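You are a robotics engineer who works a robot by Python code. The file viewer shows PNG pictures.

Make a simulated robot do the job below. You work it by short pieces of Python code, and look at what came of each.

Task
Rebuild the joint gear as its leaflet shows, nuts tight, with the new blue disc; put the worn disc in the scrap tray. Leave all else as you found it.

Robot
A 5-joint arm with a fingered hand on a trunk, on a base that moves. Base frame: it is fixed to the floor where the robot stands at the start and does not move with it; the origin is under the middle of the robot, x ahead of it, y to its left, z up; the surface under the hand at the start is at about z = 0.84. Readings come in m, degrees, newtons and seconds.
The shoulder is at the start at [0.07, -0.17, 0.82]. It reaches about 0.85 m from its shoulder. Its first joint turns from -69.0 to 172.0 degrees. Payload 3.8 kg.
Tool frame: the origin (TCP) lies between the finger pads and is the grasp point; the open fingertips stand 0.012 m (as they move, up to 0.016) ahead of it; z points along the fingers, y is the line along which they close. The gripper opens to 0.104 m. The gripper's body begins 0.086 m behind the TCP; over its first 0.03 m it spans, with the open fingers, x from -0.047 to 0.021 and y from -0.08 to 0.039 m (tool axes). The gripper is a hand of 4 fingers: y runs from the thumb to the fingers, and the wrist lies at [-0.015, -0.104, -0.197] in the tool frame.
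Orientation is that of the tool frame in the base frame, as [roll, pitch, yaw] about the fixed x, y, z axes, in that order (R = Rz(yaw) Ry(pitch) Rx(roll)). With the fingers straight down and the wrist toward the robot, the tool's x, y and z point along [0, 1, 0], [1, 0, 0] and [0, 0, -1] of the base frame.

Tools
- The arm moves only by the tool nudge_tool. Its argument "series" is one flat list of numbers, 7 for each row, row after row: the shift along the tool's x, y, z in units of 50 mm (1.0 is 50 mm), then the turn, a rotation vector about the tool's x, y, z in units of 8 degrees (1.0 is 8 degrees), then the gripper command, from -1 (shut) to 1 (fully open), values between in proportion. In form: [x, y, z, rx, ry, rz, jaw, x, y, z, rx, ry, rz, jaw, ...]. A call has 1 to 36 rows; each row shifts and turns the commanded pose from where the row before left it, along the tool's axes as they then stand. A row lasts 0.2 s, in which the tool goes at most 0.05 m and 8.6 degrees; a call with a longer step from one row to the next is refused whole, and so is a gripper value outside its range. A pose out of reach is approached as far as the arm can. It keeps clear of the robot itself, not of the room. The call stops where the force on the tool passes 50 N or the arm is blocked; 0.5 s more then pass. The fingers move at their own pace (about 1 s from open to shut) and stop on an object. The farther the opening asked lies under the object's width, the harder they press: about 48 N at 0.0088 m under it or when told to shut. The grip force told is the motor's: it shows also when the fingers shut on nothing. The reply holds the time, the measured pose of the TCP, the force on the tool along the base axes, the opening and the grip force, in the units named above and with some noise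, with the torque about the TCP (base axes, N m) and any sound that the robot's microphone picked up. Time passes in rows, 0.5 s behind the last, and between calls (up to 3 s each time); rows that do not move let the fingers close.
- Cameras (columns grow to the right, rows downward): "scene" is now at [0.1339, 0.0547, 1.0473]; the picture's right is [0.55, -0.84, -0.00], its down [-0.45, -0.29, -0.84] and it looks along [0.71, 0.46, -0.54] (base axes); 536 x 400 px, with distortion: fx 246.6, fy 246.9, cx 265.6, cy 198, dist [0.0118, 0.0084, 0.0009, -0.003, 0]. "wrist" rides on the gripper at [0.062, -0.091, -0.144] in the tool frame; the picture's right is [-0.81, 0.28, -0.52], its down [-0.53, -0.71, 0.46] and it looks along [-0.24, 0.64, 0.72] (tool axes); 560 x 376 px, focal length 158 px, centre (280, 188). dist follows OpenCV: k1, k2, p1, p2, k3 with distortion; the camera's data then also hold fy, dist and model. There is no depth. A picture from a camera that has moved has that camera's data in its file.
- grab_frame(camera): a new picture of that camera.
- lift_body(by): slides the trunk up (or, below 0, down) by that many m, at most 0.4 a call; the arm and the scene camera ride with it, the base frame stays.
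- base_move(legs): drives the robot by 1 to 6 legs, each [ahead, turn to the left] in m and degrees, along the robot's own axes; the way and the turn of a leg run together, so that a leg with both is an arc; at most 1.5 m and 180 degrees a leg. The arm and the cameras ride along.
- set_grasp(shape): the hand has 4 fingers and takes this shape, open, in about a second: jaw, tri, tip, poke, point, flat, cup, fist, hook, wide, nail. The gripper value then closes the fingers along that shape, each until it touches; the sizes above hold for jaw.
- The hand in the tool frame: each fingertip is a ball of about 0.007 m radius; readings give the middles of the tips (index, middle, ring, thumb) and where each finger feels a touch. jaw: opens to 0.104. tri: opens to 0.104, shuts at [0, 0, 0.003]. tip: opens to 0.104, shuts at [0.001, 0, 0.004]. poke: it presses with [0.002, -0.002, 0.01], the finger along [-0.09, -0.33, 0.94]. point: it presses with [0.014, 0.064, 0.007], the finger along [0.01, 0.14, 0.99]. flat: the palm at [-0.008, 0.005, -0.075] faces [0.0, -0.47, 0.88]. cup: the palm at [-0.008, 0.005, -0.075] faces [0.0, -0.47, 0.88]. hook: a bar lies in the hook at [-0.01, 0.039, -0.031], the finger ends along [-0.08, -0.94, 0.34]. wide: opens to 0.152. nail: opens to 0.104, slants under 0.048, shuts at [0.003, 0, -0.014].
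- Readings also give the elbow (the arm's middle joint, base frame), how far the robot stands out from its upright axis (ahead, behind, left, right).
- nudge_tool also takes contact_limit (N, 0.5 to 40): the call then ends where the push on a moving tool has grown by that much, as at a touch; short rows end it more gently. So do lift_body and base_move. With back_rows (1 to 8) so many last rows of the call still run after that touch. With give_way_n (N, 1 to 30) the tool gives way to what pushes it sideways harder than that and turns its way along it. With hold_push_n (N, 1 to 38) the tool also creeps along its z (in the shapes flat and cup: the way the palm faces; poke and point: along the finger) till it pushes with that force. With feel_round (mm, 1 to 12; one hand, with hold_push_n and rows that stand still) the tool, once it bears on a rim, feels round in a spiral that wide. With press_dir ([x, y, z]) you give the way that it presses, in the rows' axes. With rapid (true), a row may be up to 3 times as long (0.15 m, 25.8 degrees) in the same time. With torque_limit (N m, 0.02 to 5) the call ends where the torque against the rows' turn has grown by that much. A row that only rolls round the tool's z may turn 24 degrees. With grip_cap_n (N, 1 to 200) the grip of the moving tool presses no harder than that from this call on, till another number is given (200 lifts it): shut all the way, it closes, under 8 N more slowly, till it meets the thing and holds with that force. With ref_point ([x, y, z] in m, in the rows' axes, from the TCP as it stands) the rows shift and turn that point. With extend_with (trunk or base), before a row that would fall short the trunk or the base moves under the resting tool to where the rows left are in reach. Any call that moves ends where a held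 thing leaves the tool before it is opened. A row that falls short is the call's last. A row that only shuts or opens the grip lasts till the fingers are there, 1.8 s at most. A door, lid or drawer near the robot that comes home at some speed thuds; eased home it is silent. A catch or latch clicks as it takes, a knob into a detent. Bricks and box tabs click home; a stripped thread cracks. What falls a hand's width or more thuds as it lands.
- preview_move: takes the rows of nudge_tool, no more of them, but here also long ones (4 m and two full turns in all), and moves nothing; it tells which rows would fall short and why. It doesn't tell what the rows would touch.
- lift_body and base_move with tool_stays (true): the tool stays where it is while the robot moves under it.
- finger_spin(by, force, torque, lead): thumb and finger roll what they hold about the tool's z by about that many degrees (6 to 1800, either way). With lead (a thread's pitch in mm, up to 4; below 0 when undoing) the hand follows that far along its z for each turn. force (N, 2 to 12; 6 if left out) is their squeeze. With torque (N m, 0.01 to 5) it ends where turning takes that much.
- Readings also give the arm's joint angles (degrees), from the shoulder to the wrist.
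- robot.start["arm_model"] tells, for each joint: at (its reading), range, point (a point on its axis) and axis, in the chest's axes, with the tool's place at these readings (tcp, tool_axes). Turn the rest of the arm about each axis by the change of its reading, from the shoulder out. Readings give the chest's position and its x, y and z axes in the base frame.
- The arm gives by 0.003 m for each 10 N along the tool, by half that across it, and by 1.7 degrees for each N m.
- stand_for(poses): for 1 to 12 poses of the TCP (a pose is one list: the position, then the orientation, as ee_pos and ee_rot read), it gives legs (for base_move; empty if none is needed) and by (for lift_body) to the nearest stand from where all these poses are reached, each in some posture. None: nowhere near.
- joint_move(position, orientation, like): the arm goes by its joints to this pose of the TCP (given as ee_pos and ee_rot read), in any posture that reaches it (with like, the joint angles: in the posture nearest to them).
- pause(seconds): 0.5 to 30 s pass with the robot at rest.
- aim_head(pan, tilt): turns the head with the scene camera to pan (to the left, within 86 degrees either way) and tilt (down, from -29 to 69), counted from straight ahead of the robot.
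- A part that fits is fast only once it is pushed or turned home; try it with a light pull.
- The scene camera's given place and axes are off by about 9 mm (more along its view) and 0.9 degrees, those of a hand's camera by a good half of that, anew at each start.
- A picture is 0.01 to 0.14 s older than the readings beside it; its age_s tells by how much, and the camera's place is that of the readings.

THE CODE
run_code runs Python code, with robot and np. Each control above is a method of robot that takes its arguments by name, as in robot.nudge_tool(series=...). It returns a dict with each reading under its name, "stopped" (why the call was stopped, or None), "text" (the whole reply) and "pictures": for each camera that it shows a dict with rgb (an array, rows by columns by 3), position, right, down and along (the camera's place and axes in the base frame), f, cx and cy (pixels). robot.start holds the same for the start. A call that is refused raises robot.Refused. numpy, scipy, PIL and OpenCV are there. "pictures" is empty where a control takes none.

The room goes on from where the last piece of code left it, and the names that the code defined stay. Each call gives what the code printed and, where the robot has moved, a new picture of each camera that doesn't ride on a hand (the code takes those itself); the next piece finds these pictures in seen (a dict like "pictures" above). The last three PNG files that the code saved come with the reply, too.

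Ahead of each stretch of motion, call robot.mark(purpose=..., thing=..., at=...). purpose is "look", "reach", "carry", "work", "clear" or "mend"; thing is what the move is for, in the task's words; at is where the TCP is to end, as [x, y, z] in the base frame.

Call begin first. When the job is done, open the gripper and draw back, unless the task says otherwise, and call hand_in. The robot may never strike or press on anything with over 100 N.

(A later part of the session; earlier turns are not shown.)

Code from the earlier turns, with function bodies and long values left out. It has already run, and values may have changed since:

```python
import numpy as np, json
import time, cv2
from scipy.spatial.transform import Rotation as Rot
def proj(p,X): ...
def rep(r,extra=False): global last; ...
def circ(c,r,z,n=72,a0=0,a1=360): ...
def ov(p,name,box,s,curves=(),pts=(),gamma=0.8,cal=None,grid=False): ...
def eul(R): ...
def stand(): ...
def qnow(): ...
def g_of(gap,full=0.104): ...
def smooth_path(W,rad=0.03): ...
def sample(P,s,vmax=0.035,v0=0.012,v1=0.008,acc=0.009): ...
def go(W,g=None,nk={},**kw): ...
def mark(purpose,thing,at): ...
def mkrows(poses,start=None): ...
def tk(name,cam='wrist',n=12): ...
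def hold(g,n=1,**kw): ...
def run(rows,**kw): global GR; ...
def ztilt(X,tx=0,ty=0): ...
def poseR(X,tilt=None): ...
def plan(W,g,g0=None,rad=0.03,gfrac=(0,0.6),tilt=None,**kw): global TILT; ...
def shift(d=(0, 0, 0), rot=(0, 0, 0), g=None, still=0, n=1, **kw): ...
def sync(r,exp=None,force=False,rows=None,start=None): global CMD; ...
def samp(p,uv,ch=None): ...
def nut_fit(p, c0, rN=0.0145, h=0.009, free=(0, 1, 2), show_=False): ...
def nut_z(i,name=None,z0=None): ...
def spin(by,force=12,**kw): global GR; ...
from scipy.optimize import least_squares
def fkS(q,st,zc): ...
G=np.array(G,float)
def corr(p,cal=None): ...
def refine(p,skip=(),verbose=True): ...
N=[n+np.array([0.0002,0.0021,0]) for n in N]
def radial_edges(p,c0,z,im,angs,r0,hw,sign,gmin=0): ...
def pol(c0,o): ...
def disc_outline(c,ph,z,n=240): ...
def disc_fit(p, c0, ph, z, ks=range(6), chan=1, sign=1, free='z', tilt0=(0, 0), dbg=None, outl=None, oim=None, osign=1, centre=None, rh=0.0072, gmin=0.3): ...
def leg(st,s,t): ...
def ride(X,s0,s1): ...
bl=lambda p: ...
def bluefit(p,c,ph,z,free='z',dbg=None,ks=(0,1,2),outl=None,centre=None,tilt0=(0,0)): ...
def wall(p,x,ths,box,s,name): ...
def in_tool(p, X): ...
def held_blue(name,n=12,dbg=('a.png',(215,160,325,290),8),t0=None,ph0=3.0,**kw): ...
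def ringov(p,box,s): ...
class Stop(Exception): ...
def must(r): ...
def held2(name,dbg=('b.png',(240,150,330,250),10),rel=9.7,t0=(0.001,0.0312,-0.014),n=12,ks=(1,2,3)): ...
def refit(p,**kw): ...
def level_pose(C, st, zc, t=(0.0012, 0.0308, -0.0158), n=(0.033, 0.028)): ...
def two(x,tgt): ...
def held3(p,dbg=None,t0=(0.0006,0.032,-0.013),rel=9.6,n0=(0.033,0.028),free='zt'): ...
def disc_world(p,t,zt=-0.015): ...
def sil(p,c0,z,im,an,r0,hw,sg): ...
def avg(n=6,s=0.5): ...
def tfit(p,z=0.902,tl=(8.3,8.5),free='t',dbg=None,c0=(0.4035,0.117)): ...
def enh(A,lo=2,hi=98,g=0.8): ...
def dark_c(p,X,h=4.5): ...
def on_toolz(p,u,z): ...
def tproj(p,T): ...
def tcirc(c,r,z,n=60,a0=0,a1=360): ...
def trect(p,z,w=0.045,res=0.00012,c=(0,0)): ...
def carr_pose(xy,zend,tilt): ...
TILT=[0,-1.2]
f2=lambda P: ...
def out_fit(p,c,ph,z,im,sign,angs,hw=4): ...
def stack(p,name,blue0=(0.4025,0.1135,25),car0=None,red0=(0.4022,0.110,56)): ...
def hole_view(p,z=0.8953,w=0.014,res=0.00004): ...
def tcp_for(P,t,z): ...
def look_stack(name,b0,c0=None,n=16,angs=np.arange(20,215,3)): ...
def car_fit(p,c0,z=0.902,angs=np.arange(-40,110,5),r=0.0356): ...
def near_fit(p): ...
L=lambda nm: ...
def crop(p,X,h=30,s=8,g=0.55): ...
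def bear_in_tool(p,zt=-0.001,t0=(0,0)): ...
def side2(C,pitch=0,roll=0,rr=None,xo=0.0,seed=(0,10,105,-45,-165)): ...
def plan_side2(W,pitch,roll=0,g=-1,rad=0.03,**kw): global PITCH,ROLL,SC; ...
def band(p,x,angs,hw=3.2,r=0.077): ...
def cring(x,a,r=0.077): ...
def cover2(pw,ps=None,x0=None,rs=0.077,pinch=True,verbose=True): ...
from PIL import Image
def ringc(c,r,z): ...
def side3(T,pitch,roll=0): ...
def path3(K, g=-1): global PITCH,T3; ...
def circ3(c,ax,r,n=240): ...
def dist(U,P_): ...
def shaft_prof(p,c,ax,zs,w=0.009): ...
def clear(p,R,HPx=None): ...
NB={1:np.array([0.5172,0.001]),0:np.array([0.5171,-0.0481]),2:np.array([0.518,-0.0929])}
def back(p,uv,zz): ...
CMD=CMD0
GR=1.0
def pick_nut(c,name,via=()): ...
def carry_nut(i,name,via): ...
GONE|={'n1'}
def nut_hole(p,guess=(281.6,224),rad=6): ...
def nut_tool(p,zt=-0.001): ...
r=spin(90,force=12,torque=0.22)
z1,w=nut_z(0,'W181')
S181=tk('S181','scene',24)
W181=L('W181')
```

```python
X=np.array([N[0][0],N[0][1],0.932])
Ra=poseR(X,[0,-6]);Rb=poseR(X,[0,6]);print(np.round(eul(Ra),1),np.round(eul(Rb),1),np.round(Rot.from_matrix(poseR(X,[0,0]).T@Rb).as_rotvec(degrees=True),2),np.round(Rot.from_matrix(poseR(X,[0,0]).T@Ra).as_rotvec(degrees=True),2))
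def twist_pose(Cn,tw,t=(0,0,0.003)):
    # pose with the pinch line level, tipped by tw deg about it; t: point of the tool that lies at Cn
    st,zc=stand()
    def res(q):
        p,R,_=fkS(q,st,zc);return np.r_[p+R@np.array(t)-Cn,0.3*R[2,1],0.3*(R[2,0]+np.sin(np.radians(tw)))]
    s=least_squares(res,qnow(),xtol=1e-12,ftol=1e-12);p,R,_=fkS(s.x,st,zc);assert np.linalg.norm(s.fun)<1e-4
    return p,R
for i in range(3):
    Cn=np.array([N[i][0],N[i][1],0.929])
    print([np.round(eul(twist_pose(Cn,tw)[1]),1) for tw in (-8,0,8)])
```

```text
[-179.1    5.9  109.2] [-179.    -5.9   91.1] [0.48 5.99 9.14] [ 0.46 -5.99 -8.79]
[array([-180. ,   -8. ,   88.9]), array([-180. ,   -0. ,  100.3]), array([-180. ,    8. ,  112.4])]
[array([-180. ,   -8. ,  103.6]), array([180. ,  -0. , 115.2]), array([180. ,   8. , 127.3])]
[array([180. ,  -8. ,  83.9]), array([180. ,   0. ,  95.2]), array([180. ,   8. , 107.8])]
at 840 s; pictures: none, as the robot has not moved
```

```python
from scipy.spatial.transform import Slerp
def to_twist(Cn,tw,via,g,tw0=0,n=None):
    # via: TCP way points before the end
    pe,Re=twist_pose(Cn,tw);Pp,s=smooth_path([CMD[0]]+list(via)+[pe],0.01);Xs=sample(Pp,s,vmax=0.012,v0=0.006,v1=0.004)
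    poses=[(*twist_pose(x_,tw0+(tw-tw0)*(i+1)/len(Xs),t=(0,0,0)),g) for i,x_ in enumerate(Xs)]
    return mkrows(poses)
def snug(Cn,tw0,tw1,tq,cap=25,step=1.0):
    tws=np.arange(tw0-step,tw1-0.01,-step)
    must(hold(-1,1,grip_cap_n=cap));print('  pinch only:',end=' ');avg(2)
    r=run(mkrows([(*twist_pose(Cn,t_),-1) for t_ in tws]),torque_limit=tq)
    print('  after turn:',end=' ');avg(2);return r
Cn=np.array([N[0][0],N[0][1],0.929])
mark('mend','first nut (the hand slid off it)',[N[0][0],N[0][1],0.932])
p_,R_=CMD
rows=to_twist(Cn,7,[p_+R_@np.array([-0.001,0.017,0])],g_of(0.046),tw0=1)
print(len(rows)//7,robot.preview_move(series=rows)['text'])
r=must(run(rows,contact_limit=4))
W182=tk('W182',n=12);print(nut_tool(W182))
ov(W182,'a.png',(215,165,315,265),11,[circ(N[0],0.0139,0.932,30)],gamma=0.7);
```

```text
4 every row is in reach
fingertips at the last pose, as now bent (base frame): [[0.497, 0.122, 0.928], [0.466, 0.107, 0.98], [0.469, 0.092, 0.989], [0.441, 0.101, 0.929]]
t 841.5 pos [0.4683, 0.1127, 0.9307] rot [-179.7, 7.1, 111.0] F [0.2, 0.2, -0.7] M [0.01, 0.02, 0.02] gap 0.0444 grip 0.2 stopped: None
    joint angles: [40.9, 13.4, 0.0, 67.9, 0.0, -73.4, 5.1]
    joints allow a turn about the tool's z of: [0.0, 0.0]
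    chest position: [-0.2708, -0.012, 1.2946]
    meas [0.4692 0.1124 0.931 ] [-179.77    7.08  111.01] | cmd [0.469  0.1117 0.932 ] [-180.      7.    110.89] kept 
    tips [[0.0001, 0.0297, 0.0041], [-0.0099, -0.0039, -0.0473], [-0.0247, -0.007, -0.0548], [0.0003, -0.0307, 0.0032]]
(array([-0.0011,  0.0009, -0.0009]), (61, np.float64(0.25173418589057245), np.float64(0.711841885184551)))
at 842 s; pictures: scene, a.png
```

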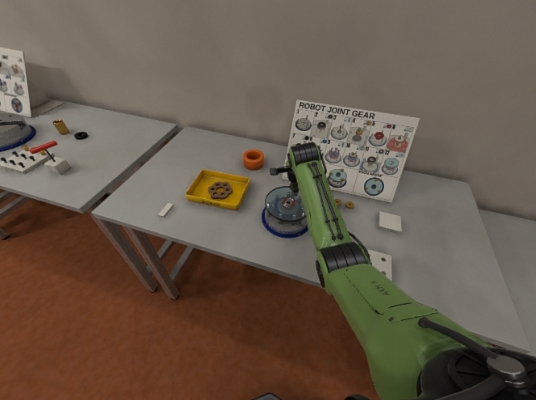

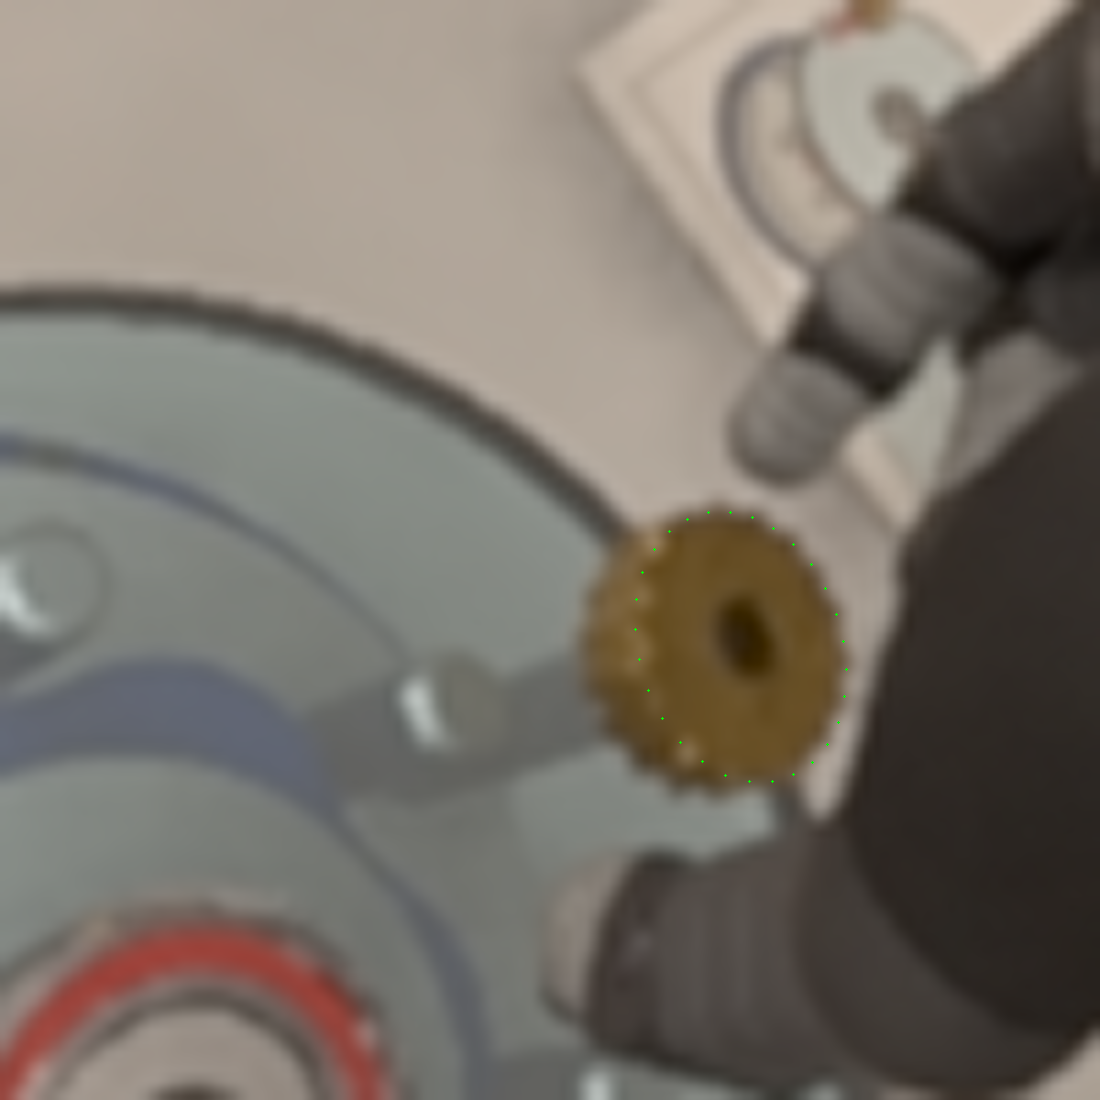

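```python
mark('work','first nut',[N[0][0],N[0][1],0.932])
r=snug(Cn,7,-7,0.22,cap=25)
W183=tk('W183',n=12)
ov(W183,'a.png',(215,165,315,265),11,[circ(N[0],0.0139,0.932,30)],gamma=0.7);
```

```text
t 843.0 pos [0.469, 0.1105, 0.9302] rot [-179.7, 7.0, 110.9] F [0.6, -4.3, 0.2] M [-0.01, -0.04, -0.01] gap 0.0213 grip 19.7 stopped: None
    mean force: [0.2, -0.42, 0.1]
    touch: [[0.0005, 0.0148, 0.0044], -, -, [0.0009, -0.0136, 0.0027]]
    joint angles: [40.9, 13.5, 0.0, 67.9, 0.0, -73.4, 5.2]
    joints allow a turn about the tool's z of: [0.0, 0.0]
    chest position: [-0.2715, -0.0132, 1.2918]
    meas [0.4694 0.1106 0.9302] [-179.77    7.02  110.88] | cmd [0.469  0.1117 0.932 ] [-180.      7.    110.89] kept 
    tips [[0.0002, 0.0199, 0.0037], [-0.0071, -0.0039, -0.0519], [-0.0255, -0.0067, -0.0597], [-0.0006, -0.0188, 0.0024]]
  pinch only: F [ 1.   -3.68 -0.09] toolF [-3.76 -0.37  0.55] toolM [-0.052  0.007 -0.004] pos [0.4692 0.1104 0.93  ]
t 847.1 pos [0.4695, 0.1086, 0.9315] rot [-179.9, -6.8, 90.7] F [-0.2, -4.1, -0.1] M [-0.01, -0.03, 0.13] gap 0.0199 grip 24.6 stopped: None
    touch: [[0.0009, 0.0148, 0.0038], -, -, [-0.0002, -0.0143, 0.0022]]
    joint angles: [39.0, 14.8, 0.0, 70.1, 0.0, -74.3, 29.8]
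    joints allow a turn about the tool's z of: [0.0, 0.0]
    chest position: [-0.2717, -0.0136, 1.2937]
    meas [0.4693 0.1087 0.9309] [-179.82   -6.64   90.66] | cmd [0.4692 0.111  0.932 ] [-180.     -7.     90.47] kept 
    tips [[-0.0011, 0.0177, 0.0043], [-0.0082, -0.0015, -0.059], [-0.0247, -0.004, -0.0651], [-0.0015, -0.0185, 0.0023]]
  after turn: F [-0.2  -3.66 -0.17] toolF [-3.66 -0.22 -0.28] toolM [-0.011 -0.01  -0.112] pos [0.4695 0.1086 0.9315]
at 848 s; pictures: scene, a.png
```

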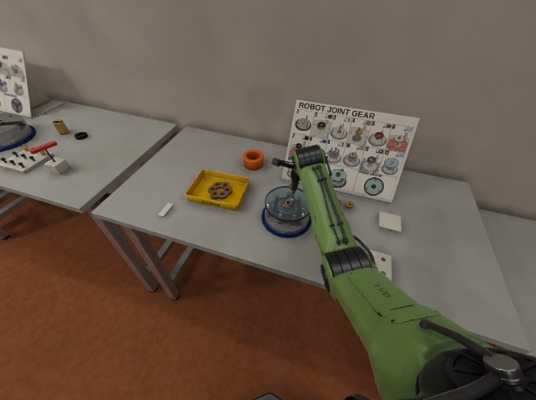

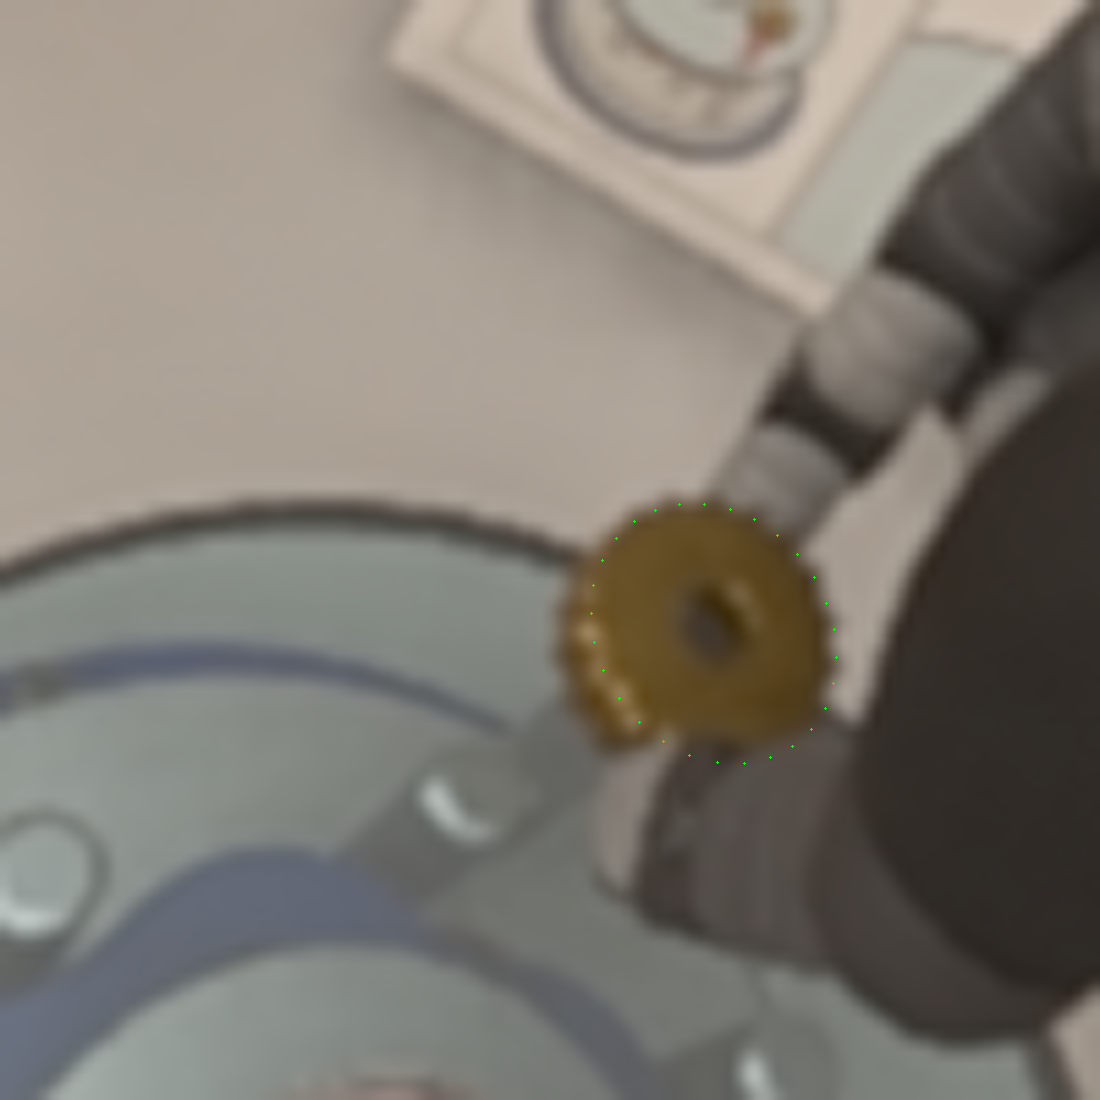

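```python
def knurl(p,i,zt=0.932,show_=False):
    q_=dict(p);q_.pop('dp',None)
    f=nut_fit(q_,[N[i][0],N[i][1],zt],rN=0.0143,free=(0,1));c=f[0];cp=corr(q_)
    an=np.arange(0,360,1.);out=[]
    for zz in (zt,zt-0.0045,zt-0.009):
        rr=np.arange(0.011,0.0175,0.00025)
        X=np.stack([c[0]+np.outer(rr,np.cos(np.radians(an))),c[1]+np.outer(rr,np.sin(np.radians(an))),np.full((len(rr),len(an)),zz)],-1)
        uv=proj(cp,X.reshape(-1,3)).reshape(len(rr),len(an),2)
        out.append(np.stack([samp(p,uv,p['rgb'][...,k].astype(float)) for k in range(3)],-1))
    return out
ims=[]
for n in ('W177','W179','W180','W182','W183'):
    o=knurl(L(n),0);im=np.vstack([o[0],o[2]]);im=enh(cv2.resize(im.astype(np.float32),None,fx=4,fy=3,interpolation=cv2.INTER_CUBIC),1,99,0.8);cv2.putText(im,n,(5,15),0,0.5,(255,255,255),1);ims+= [im,np.zeros((6,im.shape[1],3),np.uint8)]
im=np.vstack(ims)
for a0 in range(0,360,30): cv2.line(im,(a0*4,0),(a0*4,8),(0,255,0),1)
Image.fromarray(im).save('a.png')
```

```text
at 848 s; pictures: a.png
```

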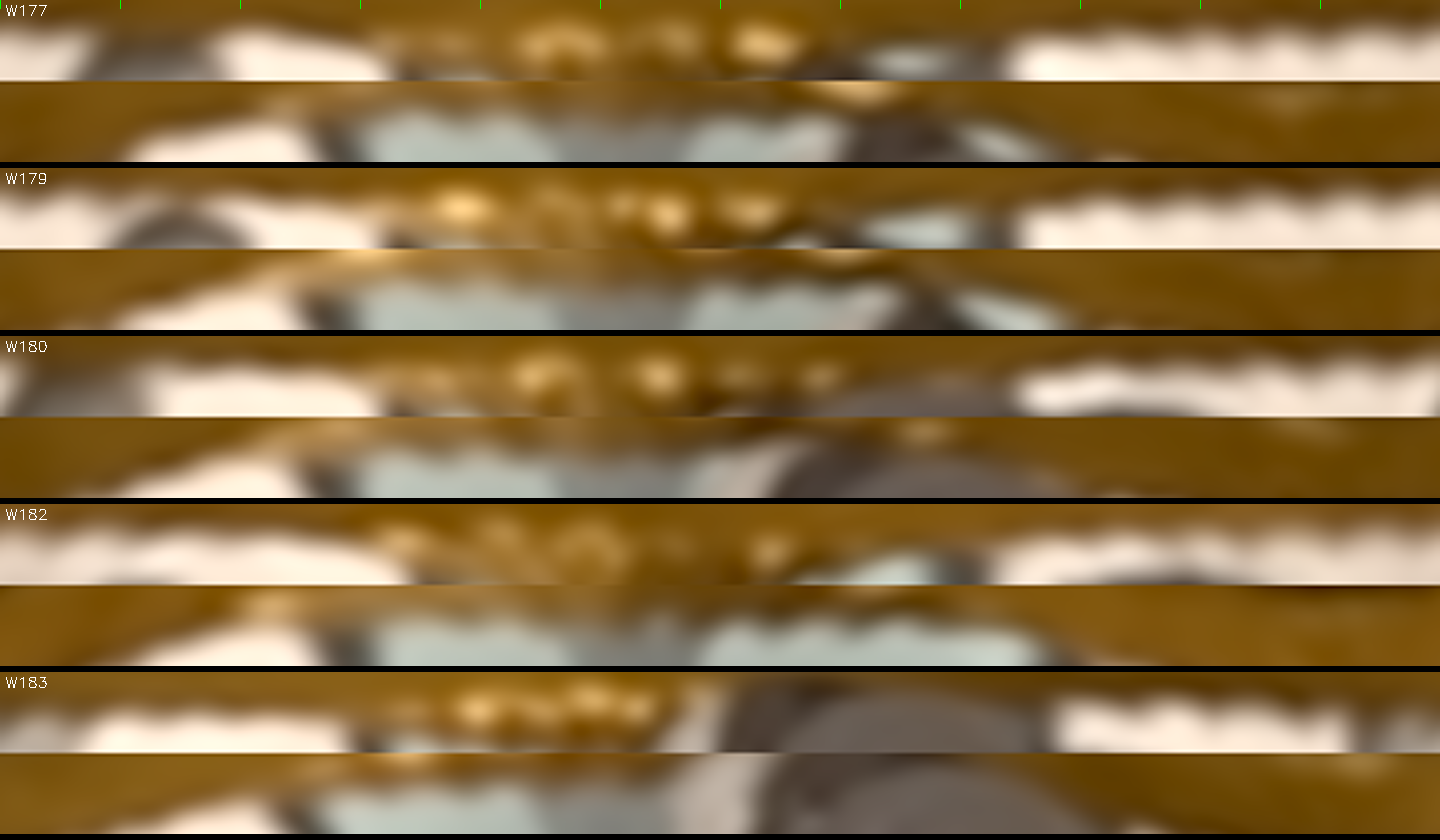

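```python
def kphase(p,i,zt=0.932):
    o=knurl(p,i,zt)[0];g_=o.mean(2);an=np.arange(360);bg=g_[-4:].mean(0);fg=g_[:4].mean(0)
    t=(g_-fg)/(bg-fg+1e-6);e=np.clip(t,0,1).sum(0)   # amount of background
    ok=(bg-fg>35)&(np.abs(np.gradient(bg))<2.0)
    from scipy.ndimage import binary_erosion,uniform_filter1d
    ok=binary_erosion(ok,iterations=3,border_value=1)
    if ok.sum()<25: return None
    w=ok.astype(float);tr=uniform_filter1d(e*w,20,mode='wrap')/np.maximum(uniform_filter1d(w,20,mode='wrap'),1e-3)
    c=((e-tr)*w*np.exp(1j*np.radians(an*18))).sum()/w.sum()
    return round(float(np.degrees(np.angle(c))/18%20),1),round(float(abs(c)),2),int(ok.sum())
for n in ('W177','W179','W180','W182','W183'): print(n,kphase(L(n),0))
def back_stroke(Cn,tw_from,tw_to,gap=0.036):
    g=g_of(gap);tws=np.linspace(tw_from,tw_to,5)[1:]
    return must(run([0,0,0,0,0,0,g]+mkrows([(*twist_pose(Cn,t_),g) for t_ in tws])))
back_stroke(Cn,-7,7)
W184=tk('W184',n=16);print('open',kphase(W184,0),nut_tool(W184))
r=snug(Cn,7,-7,0.22,cap=40)
W185=tk('W185',n=16);print('held',kphase(W185,0),nut_tool(W185))
ov(W185,'a.png',(215,165,315,265),11,[circ(N[0],0.0139,0.932,30)],gamma=0.7);
```

```text
W177 (1.1, 0.37, 126)
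W179 (16.4, 0.57, 126)
W180 (17.8, 0.38, 79)
W182 (3.9, 0.33, 103)
W183 (11.7, 0.39, 112)
t 850.3 pos [0.4693, 0.1116, 0.9313] rot [-180.0, 7.1, 110.8] F [-0.3, 0.4, -0.3] M [-0.05, -0.01, 0.02] gap 0.0345 grip 0.1 stopped: None
    joint angles: [40.8, 13.5, 0.0, 68.0, 0.0, -73.4, 5.2]
    joints allow a turn about the tool's z of: [0.0, 0.0]
    chest position: [-0.271, -0.0125, 1.2938]
    meas [0.4694 0.111  0.9315] [-179.92    7.08  110.88] | cmd [0.469  0.1117 0.932 ] [-180.      7.    111.15] kept 
    tips [[-0.0001, 0.0254, 0.0041], [-0.0074, -0.0036, -0.0474], [-0.0258, -0.0074, -0.0545], [-0.0007, -0.0265, 0.0034]]
open (9.0, 0.34, 120) (array([-0.0001,  0.001 , -0.001 ]), (61, np.float64(0.24849340179206544), np.float64(0.7095608041896915)))
t 851.6 pos [0.4677, 0.1106, 0.9306] rot [-179.9, 7.1, 110.9] F [-5.4, -1.4, -0.5] M [-0.01, -0.05, 0.01] gap 0.0225 grip 39.7 stopped: None
    mean force: [-0.6, -0.45, 0.07]
    touch: [[0.0004, 0.017, 0.0026], -, -, [0.0003, -0.0118, 0.0022]]
    joint angles: [40.6, 13.5, 0.0, 68.1, 0.0, -73.5, 5.2]
    joints allow a turn about the tool's z of: [0.0, 0.0]
    chest position: [-0.2733, -0.0127, 1.2939]
    meas [0.4674 0.1104 0.9304] [-179.79    7.09  110.9 ] | cmd [0.469  0.1117 0.932 ] [-180.      7.    111.15] kept 
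    tips [[-0.0002, 0.0199, 0.0032], [-0.0087, -0.0038, -0.0531], [-0.0252, -0.0064, -0.0615], [0.0001, -0.0163, 0.0024]]
  pinch only: F [-3.72 -2.15 -0.2 ] toolF [-0.64 -4.25  0.27] toolM [-0.047  0.009  0.001] pos [0.4678 0.1108 0.9306]
t 856.5 pos [0.4666, 0.1106, 0.9307] rot [-179.8, -6.5, 90.9] F [-4.0, -0.8, 0.3] M [0.03, -0.02, 0.19] gap 0.0226 grip 39.7 stopped: None
    touch: [[-0.0012, 0.0162, 0.0027], -, -, [-0.0017, -0.0125, 0.0011]]
    joint angles: [38.9, 14.6, 0.0, 70.2, 0.0, -74.2, 29.7]
    joints allow a turn about the tool's z of: [0.0, 0.0]
    chest position: [-0.2734, -0.0124, 1.2939]
    meas [0.467  0.1114 0.9306] [-179.86   -6.56   90.87] | cmd [0.4692 0.111  0.932 ] [-180.     -7.     90.38] kept 
    tips [[-0.0002, 0.0199, 0.0032], [-0.0081, -0.002, -0.0594], [-0.0243, -0.0042, -0.0656], [-0.0015, -0.0168, 0.0015]]
  after turn: F [-5.   -0.94 -0.14] toolF [-0.92 -5.    0.02] toolM [ 0.043 -0.01  -0.226] pos [0.4666 0.1106 0.9307]
held (16.4, 0.27, 77) (array([-0.0002,  0.0018, -0.001 ]), (48, np.float64(0.45440535479541777), np.float64(0.6038405548370195)))
at 857 s; pictures: scene, a.png
```

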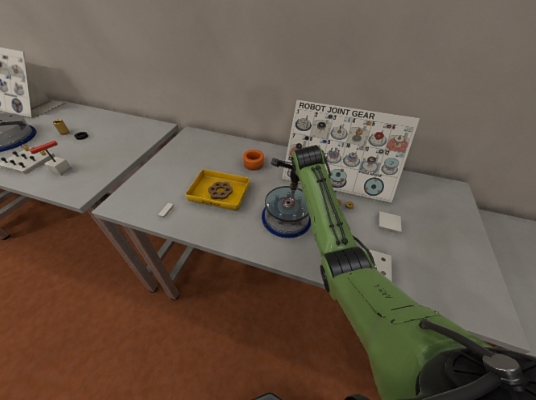

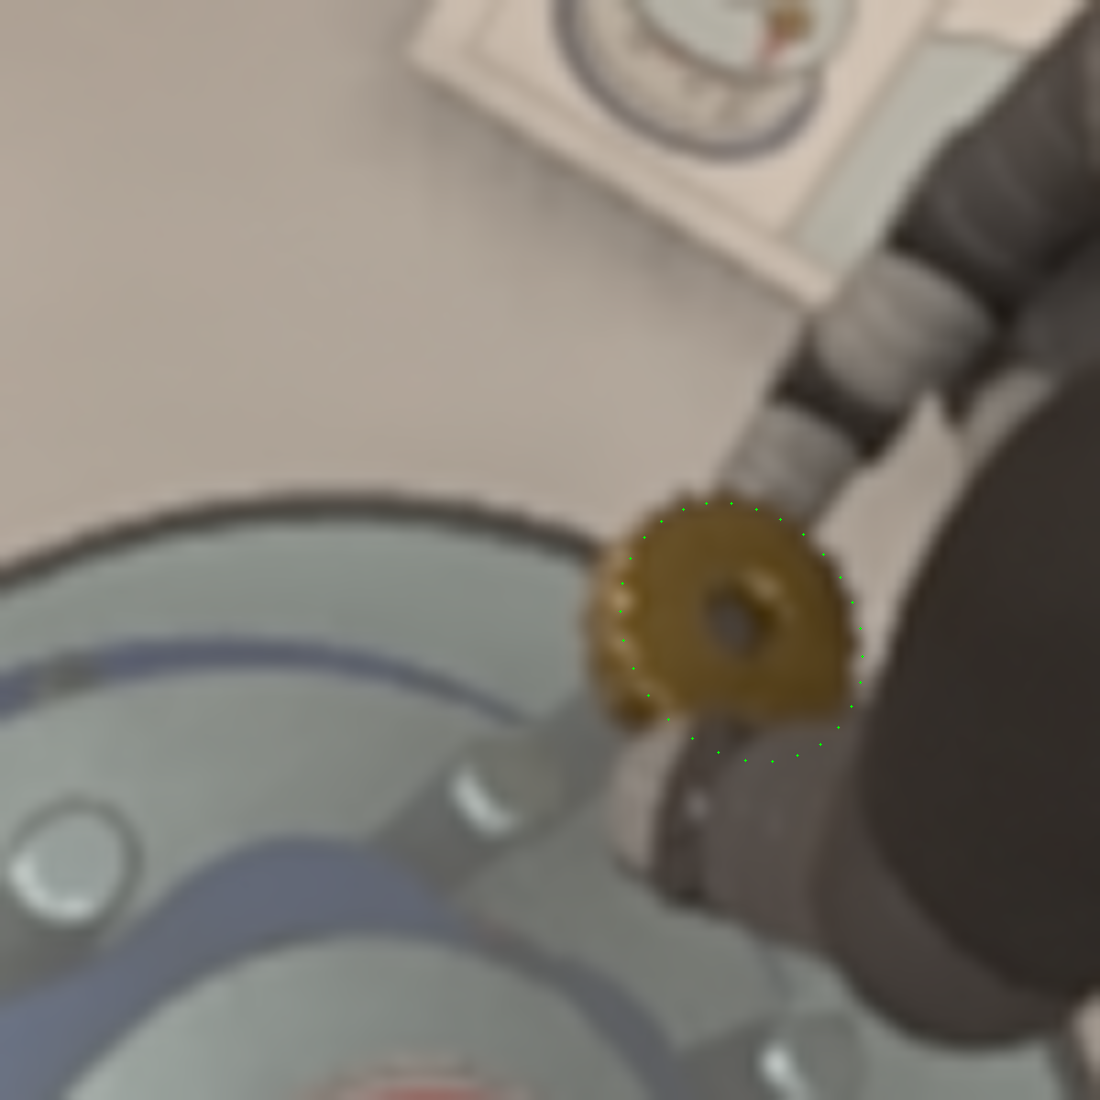

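```python
r=run(mkrows([(*twist_pose(Cn,t_),-1) for t_ in (-8,-9,-10,-11)]),torque_limit=0.08)
avg(3)
W186=tk('W186',n=16);print('held',kphase(W186,0),nut_tool(W186))
```

```text
t 858.6 pos [0.4661, 0.1107, 0.9307] rot [-179.8, -10.9, 85.4] F [-2.8, -1.2, 0.4] M [-0.05, -0.02, 0.25] gap 0.0229 grip 40.0 stopped: None
    touch: [[-0.0007, 0.017, 0.004], -, -, [-0.001, -0.0111, 0.0013]]
    joint angles: [37.6, 14.9, 0.0, 72.0, 0.0, -74.0, 36.9]
    joints allow a turn about the tool's z of: [0.0, 0.0]
    chest position: [-0.273, -0.0124, 1.2939]
    meas [0.4667 0.1113 0.9308] [-179.82  -10.84   85.4 ] | cmd [0.4691 0.1108 0.9319] [-180.    -11.     85.12] kept 
    tips [[-0.0001, 0.0212, 0.0032], [-0.0081, -0.002, -0.0594], [-0.0249, -0.0052, -0.0656], [-0.003, -0.0154, 0.0017]]
F [-3.94 -0.92 -0.02] toolF [-1.23 -3.84 -0.22] toolM [ 0.03  -0.018 -0.283] pos [0.466  0.1121 0.9302]
held (10.9, 0.18, 86) (array([ 0.0003,  0.0023, -0.0009]), (48, np.float64(0.39707710285540415), np.float64(0.5905142938289395)))
at 860 s; pictures: scene
```

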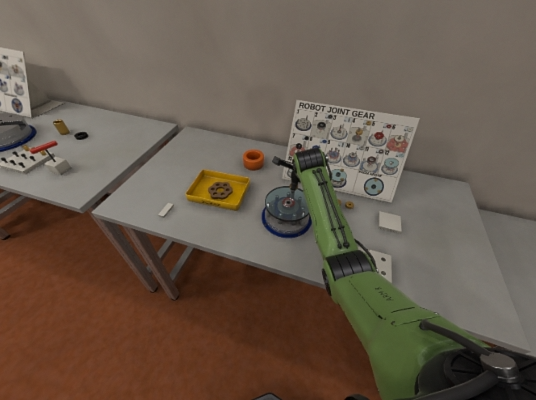

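```python
def sync_tilt():
    global TILT
    s=least_squares(lambda t:ztilt(CMD[0],*t)-CMD[1][:,2],[0.,0.]);TILT=list(s.x)
def next_nut(c,name,via):
    global GR
    sync_tilt();X=np.array([c[0]-0.0008,c[1]-0.0015,0.8533]);p_=CMD[0]
    mark('reach',name,X)
    GR=g_of(0.037)
    rows=[0,0,0,0,0,0,GR]+plan([p_+[0,0,0.032]]+via+[X+[0,0,0.05],X],g_of(0.042),tilt=(0,0),vmax=0.034,v0=0.008,v1=0.006,rad=0.025)
    Aa=np.array(rows).reshape(-1,7);print(len(Aa),np.round(np.linalg.norm(Aa[:,3:6],axis=1)*8,1))
    assert 'every row is in reach' in robot.preview_move(series=rows)['text']
    return must(run(rows))
r=next_nut(NB[0],'second nut',[[0.505,0.02,0.955]])
W187=tk('W187',n=12);print(nut_tool(W187,0.0))
ov(W187,'a.png',(215,165,315,265),9,gamma=0.7);
```

```text
11 [0.  2.6 1.7 2.8 3.3 3.1 2.5 2.1 0.3 1.  0.6]
t 864.5 pos [0.5171, -0.0507, 0.8534] rot [-179.9, 0.2, 77.8] F [0.3, 0.2, 0.0] M [-0.01, 0.0, 0.0] gap 0.0417 grip 0.0 stopped: None
    joint angles: [37.4, 26.3, 0.0, 51.4, 0.0, -60.4, 35.4]
    joints allow a turn about the tool's z of: [0.0, 0.0]
    chest position: [-0.2713, -0.0107, 1.294]
    meas [ 0.5172 -0.0502  0.8533] [-179.98    0.14   77.77] | cmd [ 0.5163 -0.0496  0.8533] [180.    -0.    77.89] kept 
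    tips [[0.0002, 0.0282, 0.0034], [-0.0094, -0.0036, -0.0478], [-0.0256, -0.0074, -0.0548], [0.0, -0.0291, 0.0035]]
(array([ 0.0024, -0.001 , -0.    ]), (61, np.float64(0.2729232909523407), np.float64(0.323364750847759)))
at 865 s; pictures: scene, a.png
```

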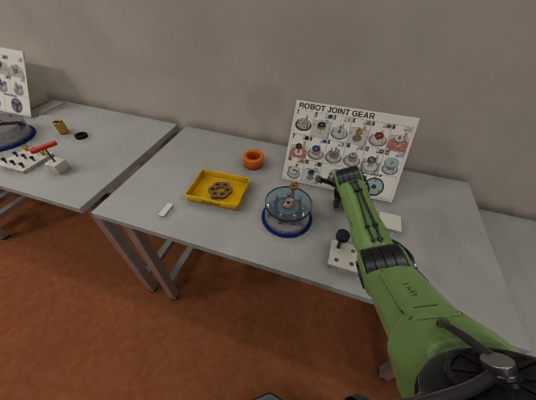

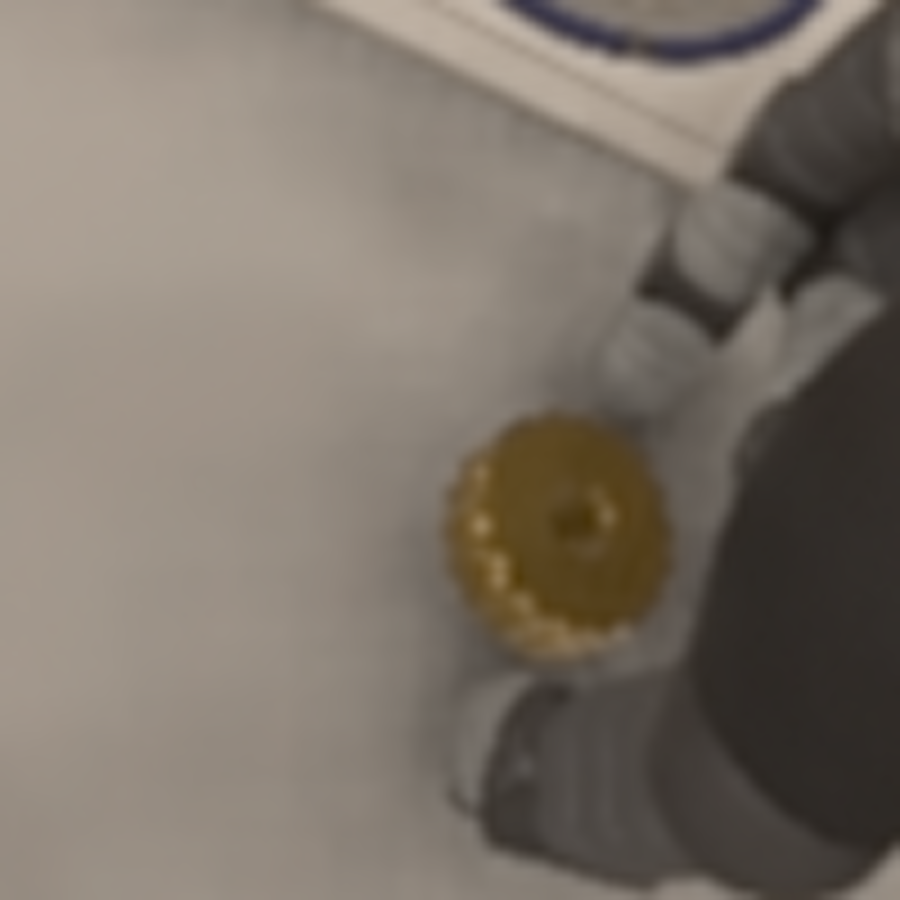

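```python
def pinch_nut(dx):
    d=CMD[1]@np.array([dx,0,0])
    r=must(run(mkrows([(CMD[0]+d,CMD[1],GR),(CMD[0]+d,CMD[1],-1)]),grip_cap_n=10));assert r['finger_gap']>0.02
pinch_nut(0.0016)
GONE|={'n0'}
carry_nut(1,'second nut',[[0.485,0.005,0.962]])
W188=tk('W188','wrist',24);refine(W188)
print(nut_tool(W188,0.0),in_tool(W188,[*N[1][:2],0.93]))
ov(W188,'a.png',(205,165,315,275),10,[circ(N[1],0.004,0.930,24),circ(N[1],0.004,0.9175,24),circ(N[1],0.006,0.868,30),circ(G,0.0765,0.9175,400)],gamma=0.7);
```

```text
t 866.2 pos [0.5172, -0.0505, 0.8539] rot [-179.9, 0.1, 77.8] F [0.2, 0.1, 0.1] M [-0.02, -0.02, 0.03] gap 0.0238 grip 9.7 stopped: None
    touch: [[-0.0005, 0.014, 0.004], -, -, [0.0016, -0.0158, 0.0031]]
    joint angles: [37.5, 26.2, 0.0, 51.3, 0.0, -60.3, 35.4]
    joints allow a turn about the tool's z of: [0.0, 0.0]
    chest position: [-0.2712, -0.0107, 1.294]
    meas [ 0.5176 -0.0498  0.8537] [-179.97    0.09   77.82] | cmd [ 0.5166 -0.048   0.8533] [180.    -0.    77.89] kept 
    tips [[0.0011, 0.0176, 0.0035], [-0.009, -0.0035, -0.0517], [-0.025, -0.0068, -0.0603], [0.0001, -0.0207, 0.0031]]
t 869.4 pos [0.3717, 0.1704, 0.9505] rot [180.0, 0.0, 114.7] F [0.6, -0.1, -0.4] M [0.02, -0.03, -0.02] gap 0.0235 grip 9.9 stopped: None
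    touch: [[0.0004, 0.014, 0.0041], -, -, [0.0009, -0.0147, 0.003]]
    joint angles: [31.9, 5.7, 0.0, 90.0, 0.0, -85.3, 7.9]
    joints allow a turn about the tool's z of: [0.0, 0.0]
    chest position: [-0.2713, -0.0105, 1.294]
    meas [0.3716 0.1713 0.9503] [179.99   0.03 114.72] | cmd [0.3708 0.1725 0.95  ] [-180.     -0.    114.74] kept 
    tips [[0.0011, 0.0176, 0.0035], [-0.0091, -0.0026, -0.058], [-0.0256, -0.0045, -0.0661], [0.0001, -0.0207, 0.0031]]
   refine 15 2 [ 0.94 -0.41 -0.62  0.03  0.23 -0.24] rms 0.63
(array([ 0.002 , -0.0008, -0.    ]), (51, np.float64(0.35160870547623724), np.float64(0.4444369204040785))) [0.0027 0.0011 0.0197]
at 869 s; pictures: scene, a.png
```

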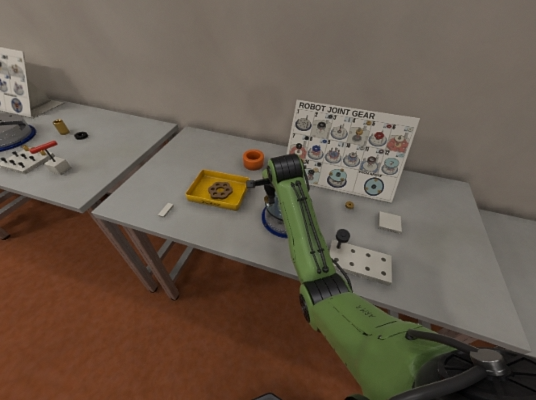

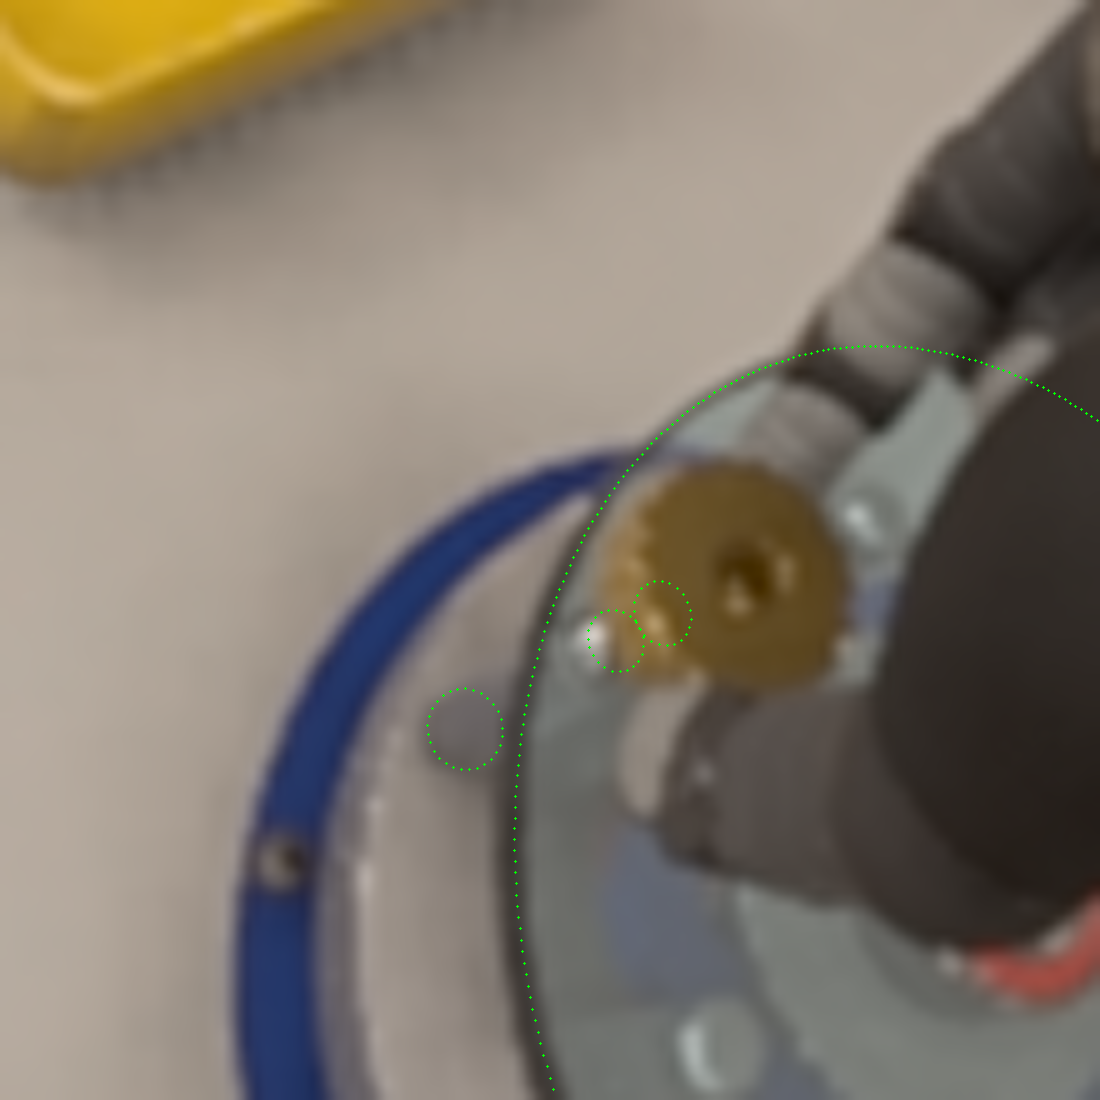

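```python
def set_nut(dt):
    X=CMD[0]+CMD[1]@np.array([dt[0],dt[1],0])
    r=go([[X[0],X[1],0.9455],[X[0],X[1],0.9335]],-1,nk=dict(contact_limit=2.0),vmax=0.003,v0=0.003,v1=0.002,rad=0.002)
    return r
r=set_nut((0.0007,0.0016))
z0,w=nut_z(1,'W189');print('nut z',z0,nut_tool(w,0.0),kphase(w,1,z0))
ov(w,'a.png',(215,165,315,265),9,[circ(N[1],0.0139,z0,30)],gamma=0.7);
```

```text
t 871.3 pos [0.3719, 0.1723, 0.9365] rot [180.0, -0.1, 114.9] F [2.0, -0.7, -0.8] M [0.01, -0.03, -0.04] gap 0.0241 grip 9.9 stopped: stopped in row 6: the force on the tool changed by as much as was asked; the commanded pose now lies on the row's line, as far along as the tool got
    touch: [[0.0, 0.0137, 0.0038], -, -, [0.0013, -0.0151, 0.0028]]
    joint angles: [31.1, 5.6, 0.0, 88.4, 0.0, -82.9, 7.9]
    joints allow a turn about the tool's z of: [0.0, 0.0]
    chest position: [-0.2708, -0.0109, 1.294]
    stopped in row 6: the force on the tool changed by as much as was asked; the commanded pose now lies on the row's line, as far along as the tool got
    meas [0.3728 0.1725 0.9364] [179.99  -0.06 114.86] | cmd [0.3723 0.1724 0.936 ] [-179.95   -0.01  114.93] read 
    tips [[0.0011, 0.0176, 0.0035], [-0.009, -0.0024, -0.059], [-0.0255, -0.0033, -0.0652], [0.0006, -0.0196, 0.003]]
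nut z 0.9366066023643723 (array([ 0.0027, -0.0002,  0.    ]), (51, np.float64(0.44570268860437484), np.float64(0.1997638825987004))) (0.6, 0.37, 41)
at 871 s; pictures: scene, a.png
```

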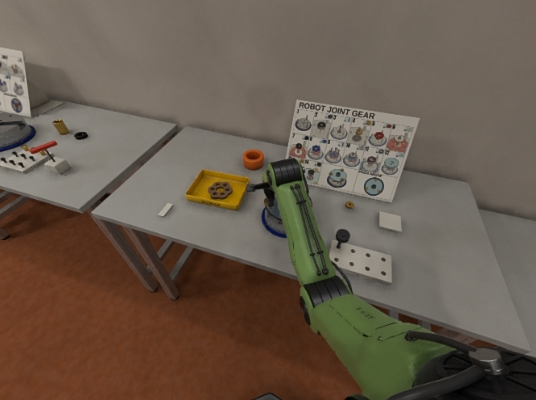

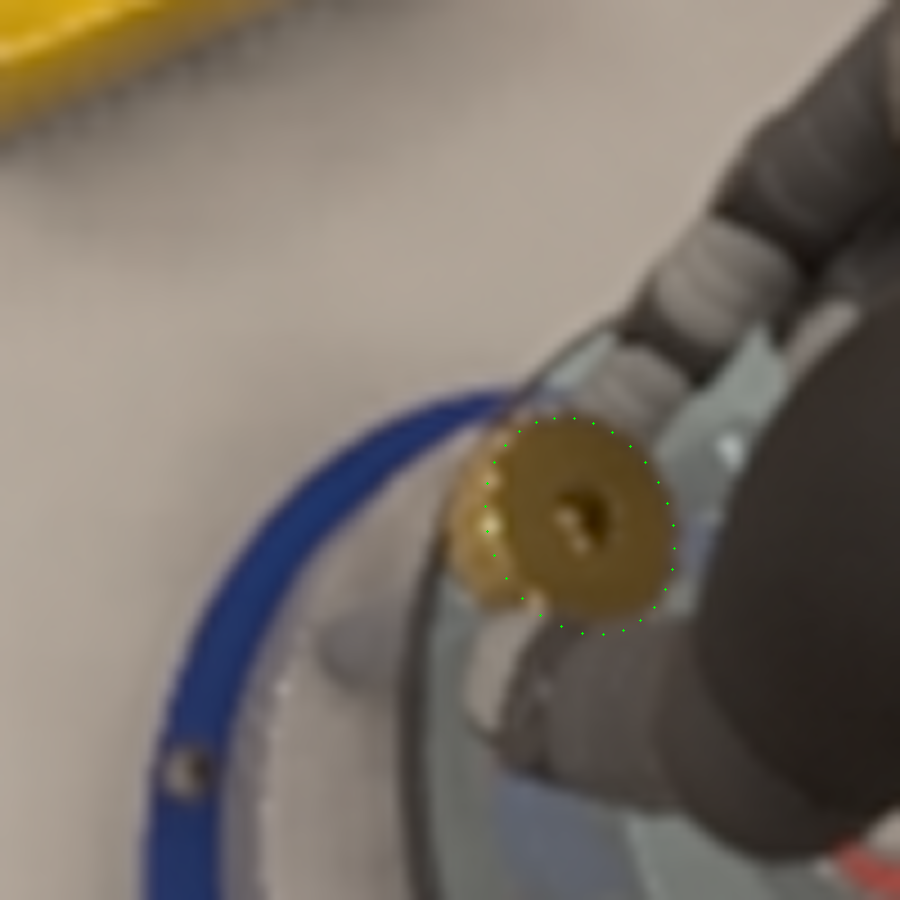

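```python
def screw(i,name):
    mark('work',name,[N[i][0],N[i][1],0.932]);tot=0
    for k,(by,kw) in enumerate(((400,{}),(420,{}),(420,dict(torque=0.11)))):
        if k:
            t_,_=nut_tool(w,-0.0005);d=CMD[1]@np.array([np.clip(t_[0],-0.003,0.003),np.clip(t_[1],-0.002,0.002)*0.5,0])
            shift((d[0],d[1],-0.0017),g=g_of(0.036))
        r=spin(by,force=12,**kw);sync(r);tot+=r['fingers rolled']
        z1,w=nut_z(i);print('  >>> rolled',tot,'nut z %.4f'%z1,nut_tool(w,-0.0005)[0])
        if r['stopped']: break
    return r,w,z1
r,w,z1=screw(1,'second nut')
ov(w,'a.png',(215,165,315,265),9,[circ(N[1],0.0139,z1,30)],gamma=0.7);
```

```text
t 891.8 pos [0.3717, 0.172, 0.936] rot [180.0, -0.1, 114.9] F [-0.3, 0.5, 0.8] M [0.0, 0.02, 0.0] gap 0.0305 grip 0.1 stopped: None
    joint angles: [31.2, 5.6, 0.0, 88.4, 0.0, -83.1, 7.9]
    chest position: [-0.2713, -0.0106, 1.294]
    fingers rolled: 402.0
    strokes: 10
    meas [0.3724 0.1723 0.9373] [-180.      0.01  114.82] | cmd [0.3722 0.1721 0.936 ] [-179.95   -0.02  114.92] read 
    tips [[0.0062, 0.0224, 0.004], [-0.0095, -0.003, -0.0517], [-0.0248, -0.0066, -0.0598], [-0.0054, -0.0237, 0.0028]]
  >>> rolled 402.0 nut z 0.9367 [ 0.0036 -0.0013 -0.0005]
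t 893.2 pos [0.3701, 0.1739, 0.935] rot [-180.0, -0.3, 115.1] F [0.7, -0.6, 0.3] M [-0.02, -0.01, 0.0] gap 0.0331 grip 0.0 stopped: None
    joint angles: [31.0, 5.2, 0.0, 88.4, 0.0, -82.8, 7.9]
    joints allow a turn about the tool's z of: [0.0, 0.0]
    chest position: [-0.2714, -0.0106, 1.294]
    meas [0.3702 0.1753 0.9352] [180.    -0.31 115.03] | cmd [0.3703 0.1745 0.9343] [-179.95   -0.02  114.92] kept 
    tips [[-0.0003, 0.0252, 0.0033], [-0.0083, -0.0046, -0.047], [-0.0251, -0.0065, -0.0552], [0.0006, -0.0255, 0.003]]
t 918.0 pos [0.3719, 0.1734, 0.9346] rot [-180.0, -0.3, 115.1] F [-0.8, -0.1, 0.3] M [0.01, 0.01, 0.01] gap 0.0295 grip 0.1 stopped: None
    mean force: [0.52, 0.54, 0.01]
    joint angles: [31.0, 5.3, 0.0, 88.3, 0.0, -82.6, 7.9]
    chest position: [-0.2713, -0.0106, 1.294]
    fingers rolled: 425.0
    strokes: 11
    meas [0.3713 0.1748 0.9347] [179.98  -0.25 114.98] | cmd [0.3704 0.1748 0.9349] [-179.98    0.04  114.91] read 
    tips [[0.0067, 0.0229, 0.0039], [-0.0082, -0.0026, -0.0503], [-0.0251, -0.0062, -0.0594], [-0.0057, -0.0228, 0.003]]
  >>> rolled 827.0 nut z 0.9326 [ 0.     -0.0001 -0.0005]
t 918.5 pos [0.3699, 0.1749, 0.9338] rot [-180.0, -0.3, 115.1] F [0.3, 0.3, -0.3] M [0.0, 0.03, -0.02] gap 0.0335 grip 0.2 stopped: None
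    joint angles: [30.9, 5.3, 0.0, 88.2, 0.0, -82.4, 7.9]
    joints allow a turn about the tool's z of: [0.0, 0.0]
    chest position: [-0.2713, -0.0106, 1.294]
    meas [0.3706 0.1752 0.9338] [179.99  -0.27 115.06] | cmd [0.3704 0.1747 0.9332] [-179.98    0.04  114.91] kept 
    tips [[0.0, 0.0252, 0.0046], [-0.0084, -0.0035, -0.0479], [-0.0246, -0.0073, -0.055], [0.0002, -0.0256, 0.0026]]
t 941.3 pos [0.3691, 0.1744, 0.9341] rot [-180.0, -0.3, 115.1] F [-0.2, -0.2, 0.5] M [0.02, -0.01, 0.03] gap 0.033 grip 0.0 stopped: the twist at the wrist rose to the torque asked for
    mean force: [0.01, 0.01, 0.08]
    joint angles: [30.8, 5.2, 0.0, 88.2, 0.0, -82.4, 7.9]
    chest position: [-0.2712, -0.0107, 1.294]
    fingers rolled: 411.0
    strokes: 10
    stopped: the twist at the wrist rose to the torque asked for
    meas [0.3699 0.175  0.9333] [-179.96   -0.3   115.06] | cmd [0.3704 0.1747 0.933 ] [-179.99    0.02  114.9 ] read 
    tips [[0.0051, 0.0232, 0.0043], [-0.0087, -0.0032, -0.0513], [-0.0252, -0.0058, -0.0591], [-0.0051, -0.0232, 0.0027]]
  >>> rolled 1238.0 nut z 0.9309 [ 0.0002  0.0002 -0.0005]
at 941 s; pictures: scene, a.png
```

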